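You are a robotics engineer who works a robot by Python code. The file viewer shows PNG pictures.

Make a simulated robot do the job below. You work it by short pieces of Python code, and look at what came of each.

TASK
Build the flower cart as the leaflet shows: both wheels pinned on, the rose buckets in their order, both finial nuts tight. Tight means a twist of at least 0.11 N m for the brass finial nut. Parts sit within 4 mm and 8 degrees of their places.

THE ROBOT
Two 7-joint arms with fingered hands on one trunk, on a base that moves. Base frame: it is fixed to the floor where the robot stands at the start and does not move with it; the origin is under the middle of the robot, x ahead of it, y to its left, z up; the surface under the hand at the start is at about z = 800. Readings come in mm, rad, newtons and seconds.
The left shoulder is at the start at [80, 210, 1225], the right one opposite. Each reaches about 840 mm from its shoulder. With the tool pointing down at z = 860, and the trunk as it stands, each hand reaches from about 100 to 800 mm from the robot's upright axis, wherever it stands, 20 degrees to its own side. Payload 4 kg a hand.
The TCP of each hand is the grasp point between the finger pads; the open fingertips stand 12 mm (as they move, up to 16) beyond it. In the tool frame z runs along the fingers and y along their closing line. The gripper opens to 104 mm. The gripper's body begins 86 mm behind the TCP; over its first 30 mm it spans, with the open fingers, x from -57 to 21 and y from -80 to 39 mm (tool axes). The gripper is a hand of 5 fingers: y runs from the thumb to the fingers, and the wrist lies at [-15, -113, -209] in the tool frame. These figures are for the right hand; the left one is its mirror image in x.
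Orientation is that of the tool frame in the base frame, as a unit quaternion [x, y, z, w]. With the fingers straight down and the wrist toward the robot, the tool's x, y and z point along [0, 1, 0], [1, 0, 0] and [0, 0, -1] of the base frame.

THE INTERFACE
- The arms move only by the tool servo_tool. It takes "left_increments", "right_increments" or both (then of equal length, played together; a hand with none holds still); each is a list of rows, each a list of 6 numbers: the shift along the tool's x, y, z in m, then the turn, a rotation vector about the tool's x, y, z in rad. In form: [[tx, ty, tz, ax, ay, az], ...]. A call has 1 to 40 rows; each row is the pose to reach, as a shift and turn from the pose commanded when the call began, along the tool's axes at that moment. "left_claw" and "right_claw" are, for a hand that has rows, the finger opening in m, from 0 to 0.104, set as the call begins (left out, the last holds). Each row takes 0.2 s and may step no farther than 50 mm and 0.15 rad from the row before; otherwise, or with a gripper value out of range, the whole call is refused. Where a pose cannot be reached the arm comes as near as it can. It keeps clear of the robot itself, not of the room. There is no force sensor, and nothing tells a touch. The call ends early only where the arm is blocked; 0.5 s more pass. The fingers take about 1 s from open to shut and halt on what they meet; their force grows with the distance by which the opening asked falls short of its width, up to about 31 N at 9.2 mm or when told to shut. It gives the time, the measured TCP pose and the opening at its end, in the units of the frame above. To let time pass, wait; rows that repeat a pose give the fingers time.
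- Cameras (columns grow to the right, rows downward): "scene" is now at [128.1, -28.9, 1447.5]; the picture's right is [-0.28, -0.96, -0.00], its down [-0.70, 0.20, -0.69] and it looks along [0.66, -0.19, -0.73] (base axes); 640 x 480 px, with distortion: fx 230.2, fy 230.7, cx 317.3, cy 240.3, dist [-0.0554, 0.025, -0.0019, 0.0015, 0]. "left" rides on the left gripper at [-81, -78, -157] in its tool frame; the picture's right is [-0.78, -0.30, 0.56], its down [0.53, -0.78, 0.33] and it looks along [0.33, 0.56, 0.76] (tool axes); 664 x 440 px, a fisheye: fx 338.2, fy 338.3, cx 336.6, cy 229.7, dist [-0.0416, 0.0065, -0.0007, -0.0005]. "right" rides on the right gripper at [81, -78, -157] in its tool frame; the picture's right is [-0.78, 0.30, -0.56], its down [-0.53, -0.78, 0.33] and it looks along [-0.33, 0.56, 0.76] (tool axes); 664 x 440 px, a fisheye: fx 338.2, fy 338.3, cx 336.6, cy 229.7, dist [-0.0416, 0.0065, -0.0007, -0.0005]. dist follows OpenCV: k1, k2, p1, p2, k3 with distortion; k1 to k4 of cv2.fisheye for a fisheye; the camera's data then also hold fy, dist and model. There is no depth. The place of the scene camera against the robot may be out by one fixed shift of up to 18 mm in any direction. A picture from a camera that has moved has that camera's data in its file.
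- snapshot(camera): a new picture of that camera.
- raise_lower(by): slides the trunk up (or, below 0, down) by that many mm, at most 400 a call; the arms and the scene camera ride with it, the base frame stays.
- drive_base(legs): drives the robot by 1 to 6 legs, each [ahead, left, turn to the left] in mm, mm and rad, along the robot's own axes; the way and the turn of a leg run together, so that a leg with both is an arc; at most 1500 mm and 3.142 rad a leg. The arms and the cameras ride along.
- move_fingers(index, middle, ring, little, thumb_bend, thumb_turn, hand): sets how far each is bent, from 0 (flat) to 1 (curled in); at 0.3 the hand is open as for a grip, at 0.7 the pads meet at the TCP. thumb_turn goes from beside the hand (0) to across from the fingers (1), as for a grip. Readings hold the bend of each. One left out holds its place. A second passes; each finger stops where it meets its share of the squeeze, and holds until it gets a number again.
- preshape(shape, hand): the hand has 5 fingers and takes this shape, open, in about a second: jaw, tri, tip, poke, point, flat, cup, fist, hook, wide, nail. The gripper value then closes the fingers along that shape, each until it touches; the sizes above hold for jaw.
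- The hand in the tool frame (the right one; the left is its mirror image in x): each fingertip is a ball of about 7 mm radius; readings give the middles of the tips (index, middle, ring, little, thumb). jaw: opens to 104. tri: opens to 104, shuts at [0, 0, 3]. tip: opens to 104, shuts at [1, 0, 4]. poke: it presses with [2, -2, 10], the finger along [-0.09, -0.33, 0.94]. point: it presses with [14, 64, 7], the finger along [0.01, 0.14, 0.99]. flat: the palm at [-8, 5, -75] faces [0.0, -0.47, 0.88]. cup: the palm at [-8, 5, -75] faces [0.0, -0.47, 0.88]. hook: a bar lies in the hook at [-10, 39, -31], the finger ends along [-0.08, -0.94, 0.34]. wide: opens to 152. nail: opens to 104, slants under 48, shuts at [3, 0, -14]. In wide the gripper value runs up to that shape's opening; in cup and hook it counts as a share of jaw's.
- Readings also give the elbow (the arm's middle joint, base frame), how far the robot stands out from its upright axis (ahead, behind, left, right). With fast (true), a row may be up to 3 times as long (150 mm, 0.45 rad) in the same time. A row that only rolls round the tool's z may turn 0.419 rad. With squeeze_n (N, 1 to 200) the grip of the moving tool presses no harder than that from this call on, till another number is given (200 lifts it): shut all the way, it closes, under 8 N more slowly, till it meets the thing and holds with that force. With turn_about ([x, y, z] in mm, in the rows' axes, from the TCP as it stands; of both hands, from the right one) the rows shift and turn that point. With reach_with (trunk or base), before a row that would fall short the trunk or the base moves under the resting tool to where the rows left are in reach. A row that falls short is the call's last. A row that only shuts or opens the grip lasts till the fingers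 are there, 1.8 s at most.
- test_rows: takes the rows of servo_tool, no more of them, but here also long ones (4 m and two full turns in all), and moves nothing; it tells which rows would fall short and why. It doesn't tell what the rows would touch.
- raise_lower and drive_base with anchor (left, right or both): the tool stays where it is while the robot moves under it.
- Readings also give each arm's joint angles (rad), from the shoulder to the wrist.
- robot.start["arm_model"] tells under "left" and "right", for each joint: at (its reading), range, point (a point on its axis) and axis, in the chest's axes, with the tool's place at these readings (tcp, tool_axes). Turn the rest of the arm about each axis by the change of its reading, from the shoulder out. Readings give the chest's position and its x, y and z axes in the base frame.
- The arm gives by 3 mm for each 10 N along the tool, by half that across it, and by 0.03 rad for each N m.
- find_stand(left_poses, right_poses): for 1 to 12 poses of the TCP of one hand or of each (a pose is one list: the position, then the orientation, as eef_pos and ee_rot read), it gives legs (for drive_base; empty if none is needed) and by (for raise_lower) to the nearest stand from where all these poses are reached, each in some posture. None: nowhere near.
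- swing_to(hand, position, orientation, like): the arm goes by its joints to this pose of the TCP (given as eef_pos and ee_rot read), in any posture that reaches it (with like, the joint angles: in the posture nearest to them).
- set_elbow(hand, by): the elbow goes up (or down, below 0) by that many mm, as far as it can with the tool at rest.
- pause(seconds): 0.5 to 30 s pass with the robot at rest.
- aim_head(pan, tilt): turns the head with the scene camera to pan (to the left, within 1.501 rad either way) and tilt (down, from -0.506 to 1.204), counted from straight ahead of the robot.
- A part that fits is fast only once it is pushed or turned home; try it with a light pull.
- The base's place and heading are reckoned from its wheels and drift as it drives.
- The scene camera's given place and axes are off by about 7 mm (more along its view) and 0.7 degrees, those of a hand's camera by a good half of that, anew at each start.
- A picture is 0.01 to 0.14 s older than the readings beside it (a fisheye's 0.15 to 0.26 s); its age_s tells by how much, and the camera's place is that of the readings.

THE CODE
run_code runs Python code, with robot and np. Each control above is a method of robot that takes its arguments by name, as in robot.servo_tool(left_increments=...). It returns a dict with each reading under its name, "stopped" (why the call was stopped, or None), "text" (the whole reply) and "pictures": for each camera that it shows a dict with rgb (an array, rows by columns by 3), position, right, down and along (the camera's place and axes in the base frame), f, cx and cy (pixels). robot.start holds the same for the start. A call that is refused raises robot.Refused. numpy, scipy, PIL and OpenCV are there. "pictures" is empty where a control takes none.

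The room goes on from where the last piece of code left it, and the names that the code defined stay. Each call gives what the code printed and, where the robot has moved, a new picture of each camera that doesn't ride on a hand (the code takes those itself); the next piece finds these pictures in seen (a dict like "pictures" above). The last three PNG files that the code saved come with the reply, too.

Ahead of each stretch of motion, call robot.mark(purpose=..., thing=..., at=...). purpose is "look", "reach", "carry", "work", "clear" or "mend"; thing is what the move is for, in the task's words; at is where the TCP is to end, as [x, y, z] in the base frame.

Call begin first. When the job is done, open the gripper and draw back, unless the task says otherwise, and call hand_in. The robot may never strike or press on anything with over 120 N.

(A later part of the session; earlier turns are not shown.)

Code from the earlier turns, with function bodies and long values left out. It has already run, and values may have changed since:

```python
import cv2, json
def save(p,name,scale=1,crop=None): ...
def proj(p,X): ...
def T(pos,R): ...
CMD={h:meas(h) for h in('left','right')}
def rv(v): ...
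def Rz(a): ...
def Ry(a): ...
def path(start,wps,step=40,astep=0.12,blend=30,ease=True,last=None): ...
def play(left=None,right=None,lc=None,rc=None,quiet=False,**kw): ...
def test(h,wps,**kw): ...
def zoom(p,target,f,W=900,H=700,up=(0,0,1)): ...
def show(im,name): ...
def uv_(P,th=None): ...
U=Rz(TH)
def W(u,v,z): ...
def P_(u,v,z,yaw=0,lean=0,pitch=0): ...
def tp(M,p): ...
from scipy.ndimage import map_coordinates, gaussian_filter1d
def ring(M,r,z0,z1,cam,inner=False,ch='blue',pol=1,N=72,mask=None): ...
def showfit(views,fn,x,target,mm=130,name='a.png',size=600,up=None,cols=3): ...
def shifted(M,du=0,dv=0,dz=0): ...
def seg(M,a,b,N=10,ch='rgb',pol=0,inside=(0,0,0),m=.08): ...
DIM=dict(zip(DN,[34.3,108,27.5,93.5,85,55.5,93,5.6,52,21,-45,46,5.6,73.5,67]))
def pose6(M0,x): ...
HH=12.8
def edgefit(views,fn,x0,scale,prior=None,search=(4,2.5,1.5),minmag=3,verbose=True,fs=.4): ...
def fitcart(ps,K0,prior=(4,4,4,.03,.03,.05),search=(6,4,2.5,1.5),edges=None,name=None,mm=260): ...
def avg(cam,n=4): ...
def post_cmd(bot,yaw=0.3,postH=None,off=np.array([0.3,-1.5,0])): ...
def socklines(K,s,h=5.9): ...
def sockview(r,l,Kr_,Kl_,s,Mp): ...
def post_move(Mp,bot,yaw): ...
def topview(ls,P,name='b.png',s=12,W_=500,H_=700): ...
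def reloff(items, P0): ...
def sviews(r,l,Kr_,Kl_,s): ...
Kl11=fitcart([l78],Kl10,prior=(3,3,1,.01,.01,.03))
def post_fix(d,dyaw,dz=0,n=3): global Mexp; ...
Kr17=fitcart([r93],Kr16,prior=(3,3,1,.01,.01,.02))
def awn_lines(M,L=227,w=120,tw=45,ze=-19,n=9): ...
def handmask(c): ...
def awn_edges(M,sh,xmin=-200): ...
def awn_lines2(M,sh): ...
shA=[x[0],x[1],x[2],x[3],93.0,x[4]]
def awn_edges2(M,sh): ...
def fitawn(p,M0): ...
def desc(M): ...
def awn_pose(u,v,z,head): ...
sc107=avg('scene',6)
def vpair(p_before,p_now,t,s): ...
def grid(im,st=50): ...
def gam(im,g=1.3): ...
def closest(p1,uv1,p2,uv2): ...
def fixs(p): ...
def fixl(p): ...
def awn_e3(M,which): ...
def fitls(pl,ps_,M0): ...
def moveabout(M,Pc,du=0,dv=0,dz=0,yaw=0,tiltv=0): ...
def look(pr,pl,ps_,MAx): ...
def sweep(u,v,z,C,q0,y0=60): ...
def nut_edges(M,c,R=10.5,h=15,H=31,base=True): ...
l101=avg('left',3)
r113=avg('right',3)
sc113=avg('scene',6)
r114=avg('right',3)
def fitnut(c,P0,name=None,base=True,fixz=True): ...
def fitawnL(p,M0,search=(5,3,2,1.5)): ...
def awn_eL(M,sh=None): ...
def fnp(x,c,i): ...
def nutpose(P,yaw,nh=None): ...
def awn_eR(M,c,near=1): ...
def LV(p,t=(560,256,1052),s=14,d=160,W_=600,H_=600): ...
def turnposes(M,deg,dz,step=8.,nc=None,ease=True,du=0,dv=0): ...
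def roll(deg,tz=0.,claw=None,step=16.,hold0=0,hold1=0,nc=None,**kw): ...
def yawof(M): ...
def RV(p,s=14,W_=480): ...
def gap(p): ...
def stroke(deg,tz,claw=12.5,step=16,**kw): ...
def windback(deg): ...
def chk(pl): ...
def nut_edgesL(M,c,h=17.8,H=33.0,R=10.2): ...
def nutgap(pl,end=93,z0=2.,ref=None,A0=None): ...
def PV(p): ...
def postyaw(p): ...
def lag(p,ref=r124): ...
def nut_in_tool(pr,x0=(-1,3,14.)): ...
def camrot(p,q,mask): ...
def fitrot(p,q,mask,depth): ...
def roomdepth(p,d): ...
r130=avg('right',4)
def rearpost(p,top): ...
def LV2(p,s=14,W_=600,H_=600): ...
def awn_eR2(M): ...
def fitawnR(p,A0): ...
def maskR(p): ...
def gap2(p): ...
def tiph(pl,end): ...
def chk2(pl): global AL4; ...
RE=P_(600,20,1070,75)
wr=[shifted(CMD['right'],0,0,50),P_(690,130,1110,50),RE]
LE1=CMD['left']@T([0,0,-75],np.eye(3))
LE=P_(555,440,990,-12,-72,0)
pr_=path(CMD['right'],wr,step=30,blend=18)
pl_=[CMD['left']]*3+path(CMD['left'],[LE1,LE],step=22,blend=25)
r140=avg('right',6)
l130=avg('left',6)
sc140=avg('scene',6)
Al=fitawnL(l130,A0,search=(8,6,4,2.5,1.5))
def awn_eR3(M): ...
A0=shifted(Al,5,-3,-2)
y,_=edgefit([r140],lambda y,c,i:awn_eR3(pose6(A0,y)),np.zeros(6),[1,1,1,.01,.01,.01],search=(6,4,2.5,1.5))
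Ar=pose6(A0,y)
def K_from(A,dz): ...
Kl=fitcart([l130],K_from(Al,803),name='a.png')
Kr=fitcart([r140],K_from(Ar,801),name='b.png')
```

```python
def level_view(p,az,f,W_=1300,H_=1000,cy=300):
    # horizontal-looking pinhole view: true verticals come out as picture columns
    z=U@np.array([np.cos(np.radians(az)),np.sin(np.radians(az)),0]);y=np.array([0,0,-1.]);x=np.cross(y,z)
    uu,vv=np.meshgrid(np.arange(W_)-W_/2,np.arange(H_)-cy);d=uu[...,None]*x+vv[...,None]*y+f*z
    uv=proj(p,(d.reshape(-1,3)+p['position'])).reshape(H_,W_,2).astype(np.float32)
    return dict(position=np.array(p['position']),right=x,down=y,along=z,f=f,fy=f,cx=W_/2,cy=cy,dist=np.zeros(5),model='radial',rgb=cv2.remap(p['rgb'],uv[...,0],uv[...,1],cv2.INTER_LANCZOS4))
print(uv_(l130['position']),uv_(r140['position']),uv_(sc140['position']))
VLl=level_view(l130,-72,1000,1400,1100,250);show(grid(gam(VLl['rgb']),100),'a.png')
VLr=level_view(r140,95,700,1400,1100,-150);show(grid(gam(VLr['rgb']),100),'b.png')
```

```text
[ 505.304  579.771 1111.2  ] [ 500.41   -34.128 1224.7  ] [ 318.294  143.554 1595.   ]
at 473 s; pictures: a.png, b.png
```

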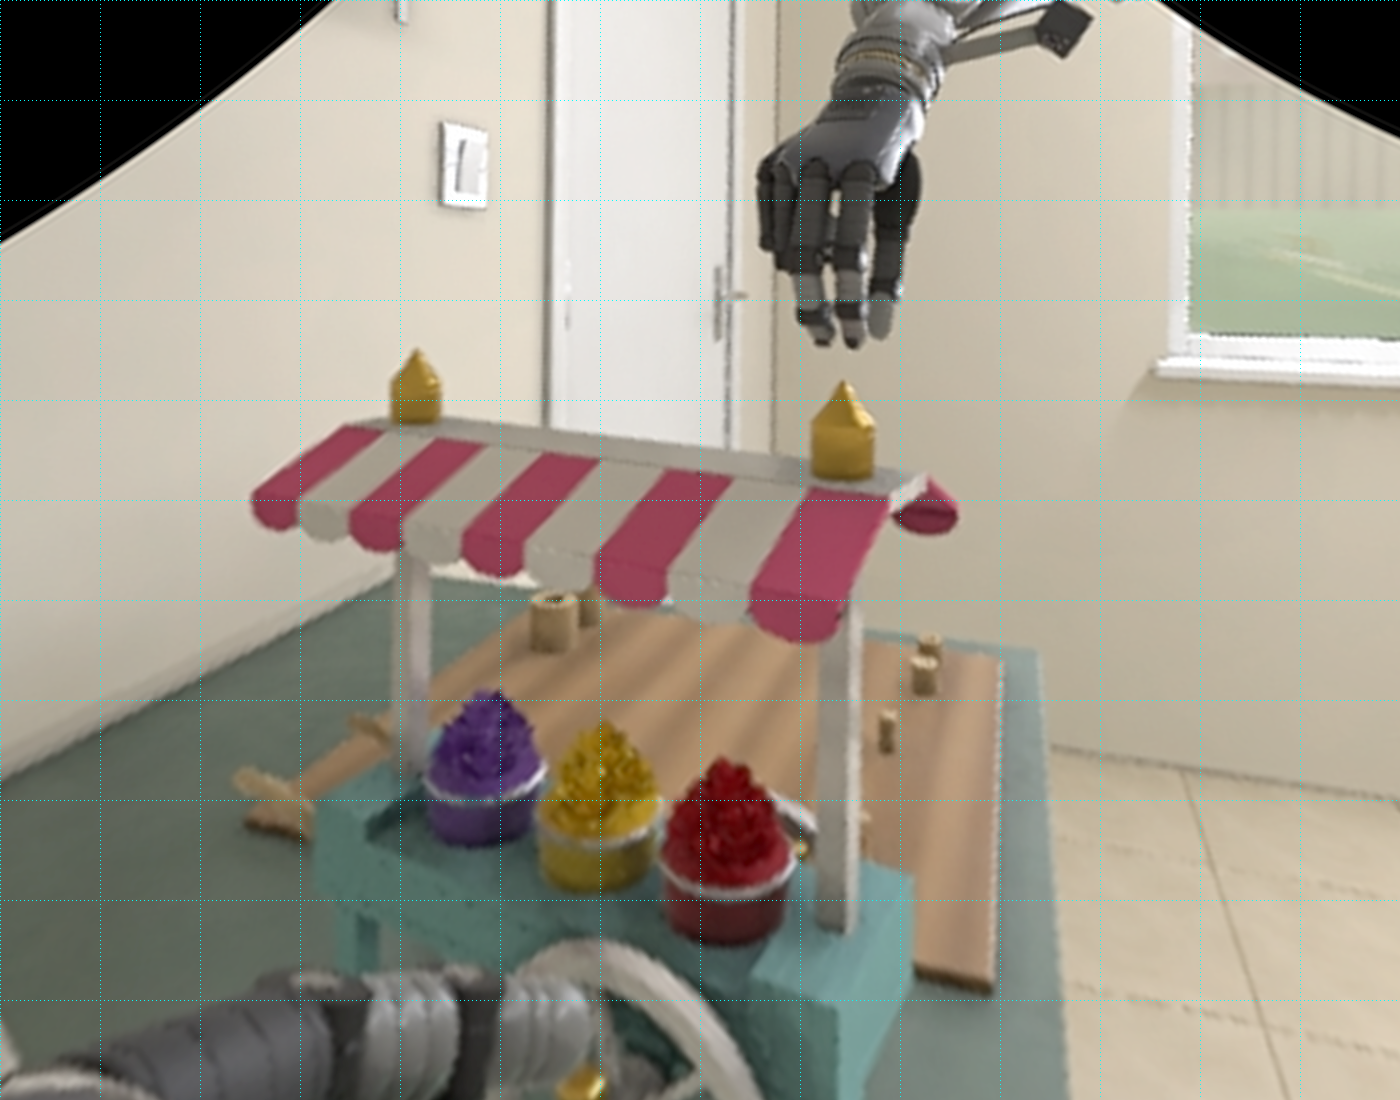

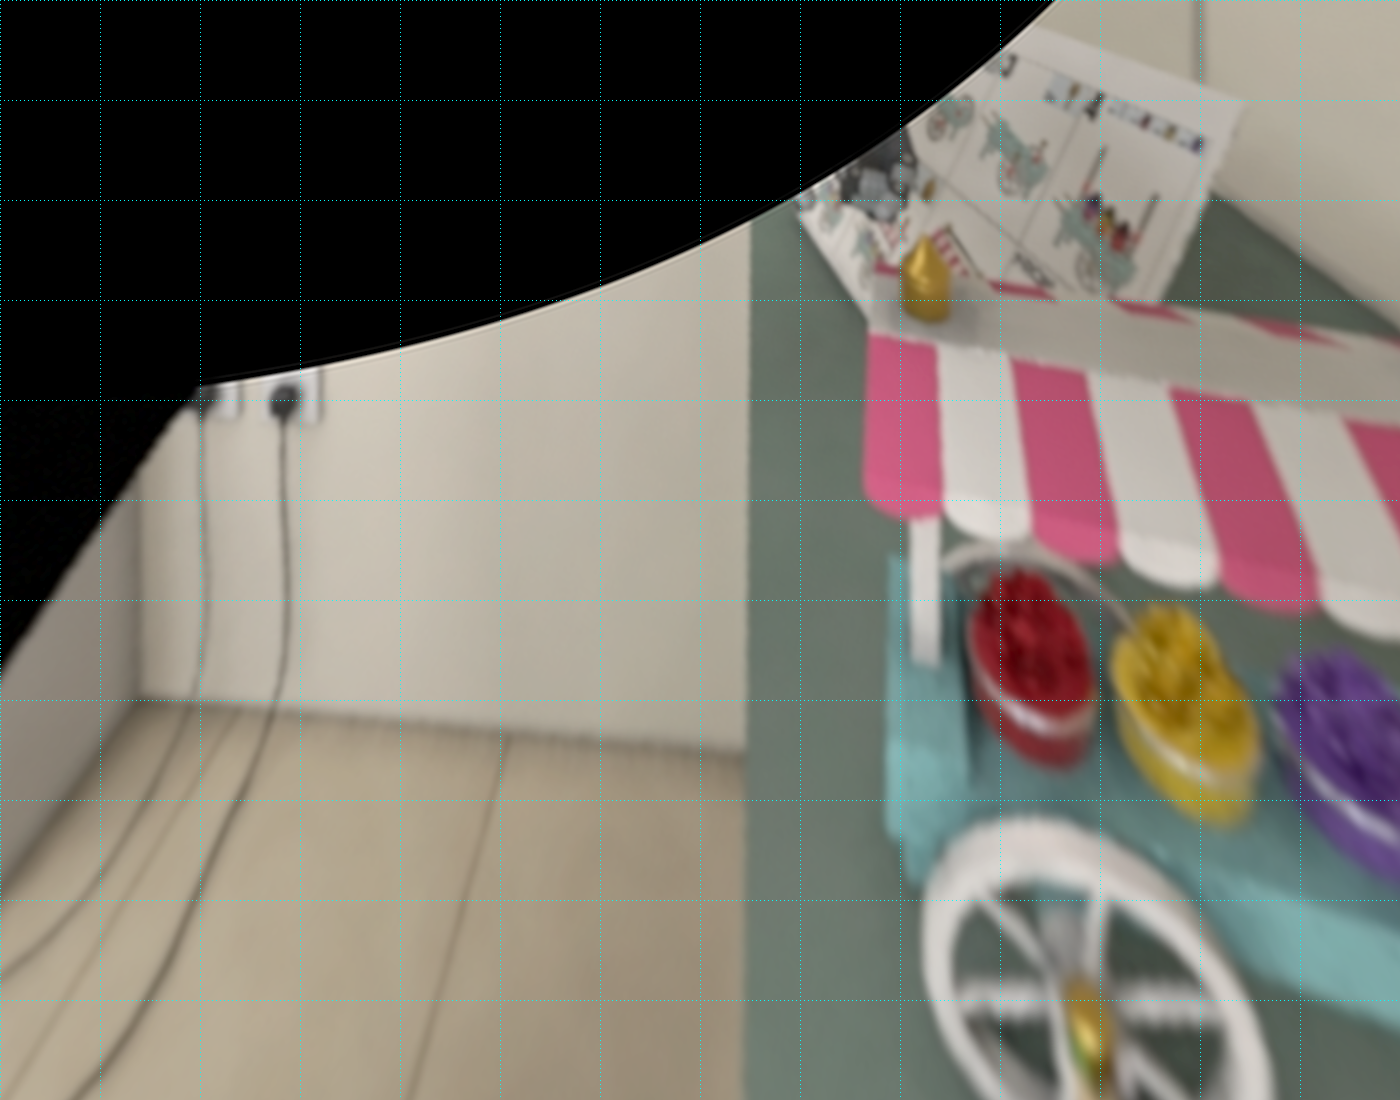

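```python
def vline(im,xc,hw,y0,y1,pol=0):
    g=im.astype(float).mean(2);pts=[]
    for y in range(y0,y1,6):
        pr=g[y:y+6,xc-hw:xc+hw].mean(0);d=gaussian_filter1d(pr,2,order=1);d=np.abs(d) if pol==0 else d*pol;k=int(d[2:-2].argmax())+2
        pts.append((y+3,xc-hw+k+0.5*(d[k-1]-d[k+1])/(d[k-1]-2*d[k]+d[k+1]-1e-9)))
    p=np.array(pts);c=np.polyfit(p[:,0],p[:,1],1);r=p[:,1]-np.polyval(c,p[:,0]);ok=np.abs(r)<2*r.std()+.1;c=np.polyfit(p[ok,0],p[ok,1],1);return round(-np.degrees(c[0]),2),round(r.std(),1)
im=VLl['rgb']
print('door',vline(im,553,9,10,420,1),vline(im,727,9,10,260,-1),vline(im,773,8,270,440,-1),'window',vline(im,1170,9,40,340,1))
print('front post',vline(im,846,7,630,920,1),vline(im,860,7,640,920,-1),'rear',vline(im,397,8,590,680,1),vline(im,430,8,580,680,-1))
ims=[]
for p in (sc107,sc113,sc140):
    v=level_view(p,26,1500,400,1,0) if False else None
    z=U@np.array([np.cos(np.radians(26)),np.sin(np.radians(26)),0]);
    v=zoom(p,W(560,261,965),4500,W=460,H=760);ims.append(grid(gam(v['rgb']),50))
show(np.hstack(ims),'a.png')
PL=tp(Kl,[-67,DIM['ay'],DIM['az']]);PR=tp(Kr,[67,DIM['ay'],DIM['az']])
show(np.vstack([np.hstack([gam(zoom(p,P,np.linalg.norm(P-p['position'])*7,W=520,H=480)['rgb']) for p,P in pr]) for pr in (((l130,PL),(r140,PR),(r130,PR)),((l101,tp(Kl11,[-67,DIM['ay'],DIM['az']])),(r114,tp(Kr17,[67,DIM['ay'],DIM['az']])),(r113,tp(Kr17,[67,DIM['ay'],DIM['az']]))))]),'b.png')
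```

```text
door (np.float64(0.69), np.float64(0.2)) (np.float64(0.71), np.float64(0.2)) (np.float64(0.66), np.float64(0.3)) window (np.float64(0.8), np.float64(0.4))
front post (np.float64(0.66), np.float64(0.3)) (np.float64(0.87), np.float64(0.4)) rear (np.float64(0.65), np.float64(0.2)) (np.float64(0.93), np.float64(0.3))
at 473 s; pictures: a.png, b.png
```

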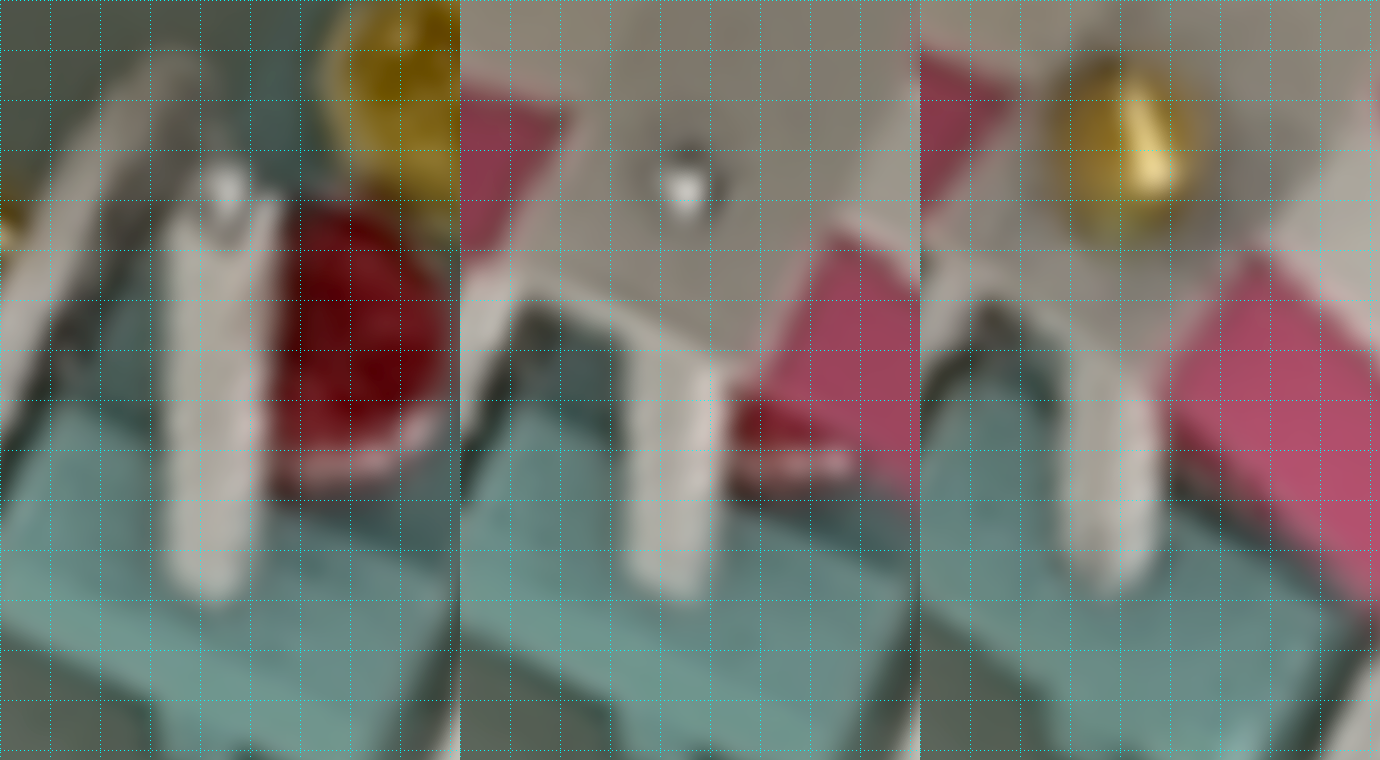

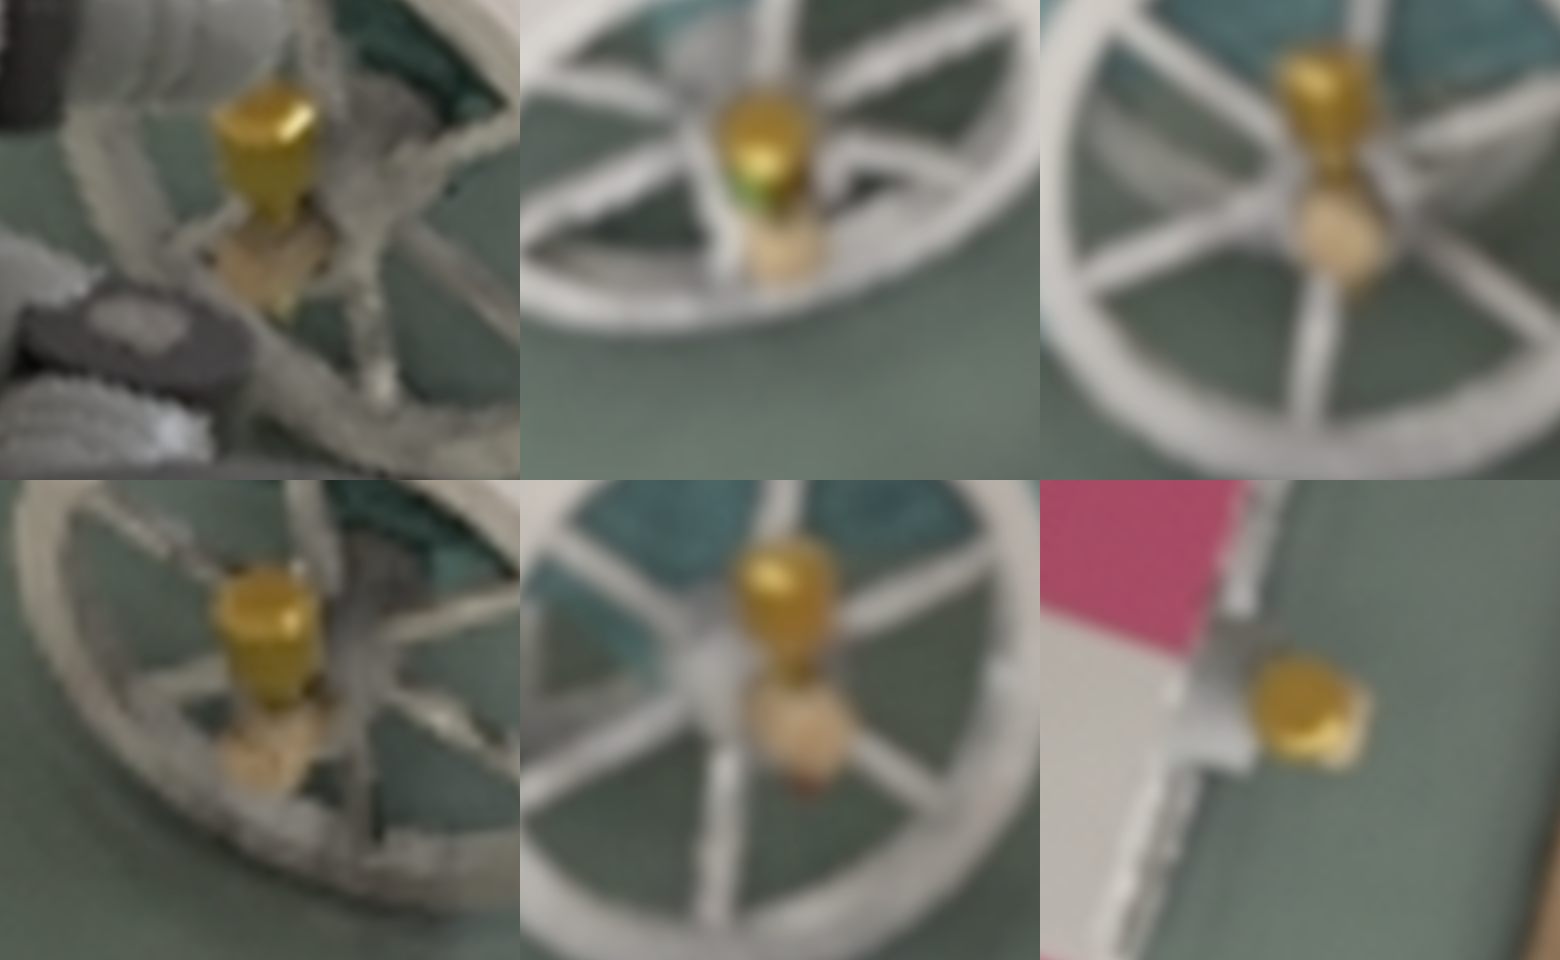

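```python
print(HH)
hw,hl,bw_,zt,zd,zb=[DIM[k] for k in ('hw','hl','bw','zt','zd','zb')]
def body_e(K,side):
    f=-hl;g=-hl+bw_;s=side
    E=[seg(K,[-hw,f,zt],[hw,f,zt],14),seg(K,[s*hw,f,zt],[s*hw,g,zt],10),seg(K,[-s*hw,f,zt],[-s*hw,g-8,zt],8),seg(K,[s*hw,g,zt],[s*12,g,zt],8),seg(K,[s*hw,f,zb],[s*hw,f,zt],8)]
    E+=[seg(K,[s*hw,5,zd],[s*hw,55,zd],16)]
    if side<0: E+=[seg(K,[-hw,f,zb],[hw,f,zb],12),seg(K,[hw,f,zb],[hw,f,zt],8),seg(K,[-hw,hl,zb],[-hw,hl,zt],8),seg(K,[-hw,hl-bw_,zt],[-hw,hl,zt],6),seg(K,[-hw,40,zb],[-hw,80,zb],10)]
    else: E+=[seg(K,[hw,10,zb],[hw,60,zb],14)]
    return E
def wheelM(K,side,a,dy=0,dz=0,t1=0,t2=0): return T(tp(K,[side*a,DIM['ay']+dy,DIM['az']+dz]),K[:3,:3]@Ry(side*np.pi/2)@rv([t1,t2,0]))
def wheel_e(M,c,mask=None): return [ring(M,49.5,-4.2,4.2,c,N=90,ch='rgb',pol=0,mask=mask),ring(M,42,-4.2,4.2,c,True,N=70,ch='rgb',pol=0,mask=mask)]
res={}
for nm,p,K0,side in (('left',l130,T(Kl[:3,3]+W(-3,3,2),U@Rz(np.radians(-100.7))@rv([0,-0.012,0])),-1),('right',r140,T(Kr[:3,3]+W(0,0,-1),U@Rz(np.radians(-100.7))),1)):
    Kp=K0@T([0,0,70],np.eye(3));Pi=T([0,0,-70],np.eye(3))
    def fn(x,c,i):
        K=pose6(Kp,x[:6])@Pi;M=wheelM(K,side,x[6],0,x[9],x[7],x[8])
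        ok=None
        if side<0:
            def ok(t):
                P=np.c_[45*np.cos(t),45*np.sin(t),0*t]@wheelM(K0,side,49)[:3,:3].T;Pk=P@K0[:3,:3];return (Pk[:,1]<12)|(Pk[:,2]>38)
        return body_e(K,side)+wheel_e(M,c,ok)
    x,_=edgefit([p],fn,[0,0,0,0,0,0,49.5,0,0,0],[1,1,1,.01,.01,.01,1,.01,.01,1],search=(6,4,2.5,1.5),prior=[8,8,2,.006,.006,.05,10,.04,.04,.3])
    K=pose6(Kp,x[:6])@Pi;res[nm]=K;print(nm,desc(K),'wheel centre from the middle',x[6].round(1),'tilt deg',np.degrees(x[7:9]).round(1),x[9].round(1))
    showfit([p],fn,x,tp(K,[side*20,-15,55]),mm=250,size=900,up=(0,0,1),name='a.png' if side<0 else 'b.png')
Ki=np.linalg.inv(res['left']);print('awning in cart (left view)',tp(Ki,Al[:3,3]).round(1))
```

```text
12.8
n 188 med 0.14 in 0.92
left [ 653.54  247.78  806.99 -101.32    0.13    0.39] wheel centre from the middle 49.6 tilt deg [0.2 0.6] 0.1
n 224 med 0.17 in 0.92
right [ 657.19  242.01  805.09 -100.77    0.26   -0.13] wheel centre from the middle 47.8 tilt deg [-0.2  0.5] 0.0
awning in cart (left view) [  6.2   0.9 232.5]
at 473 s; pictures: a.png, b.png
```

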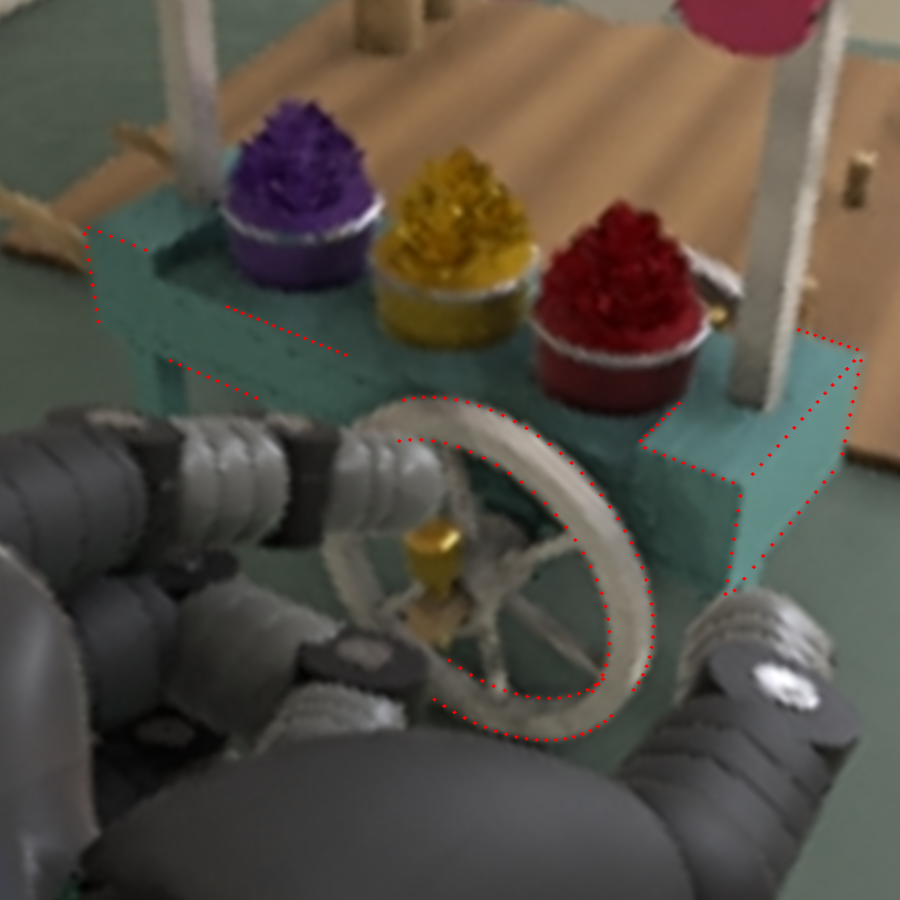

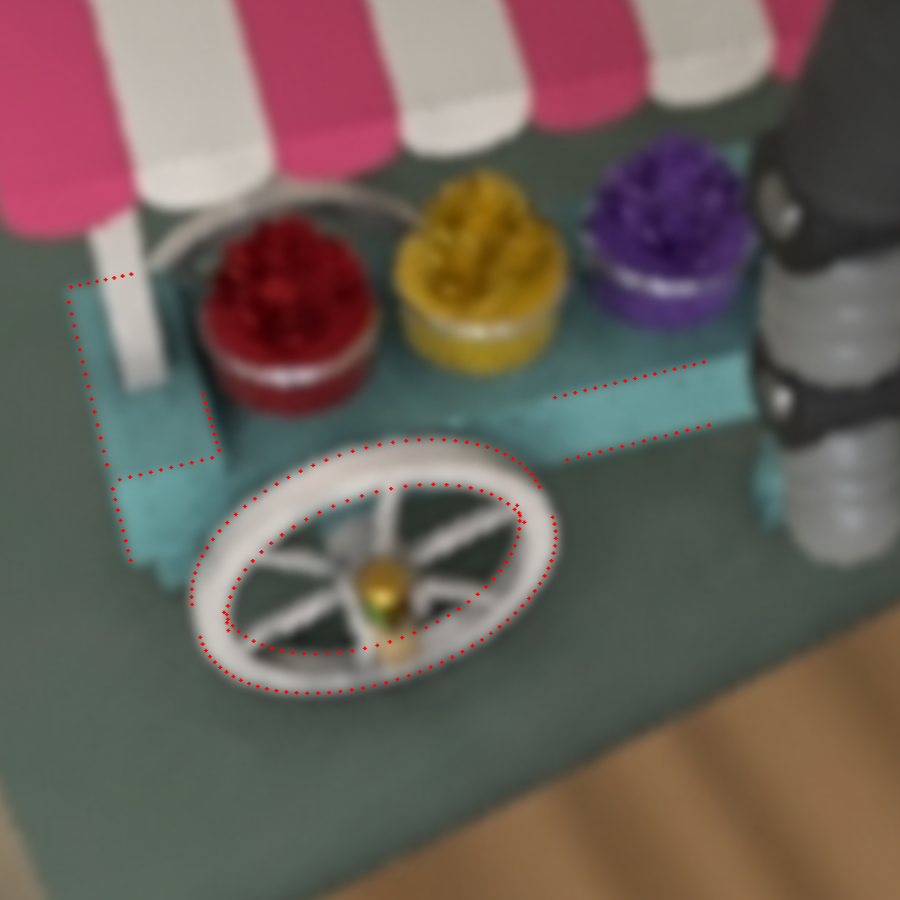

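Request:
hand_in()

```text
Handed in.
```

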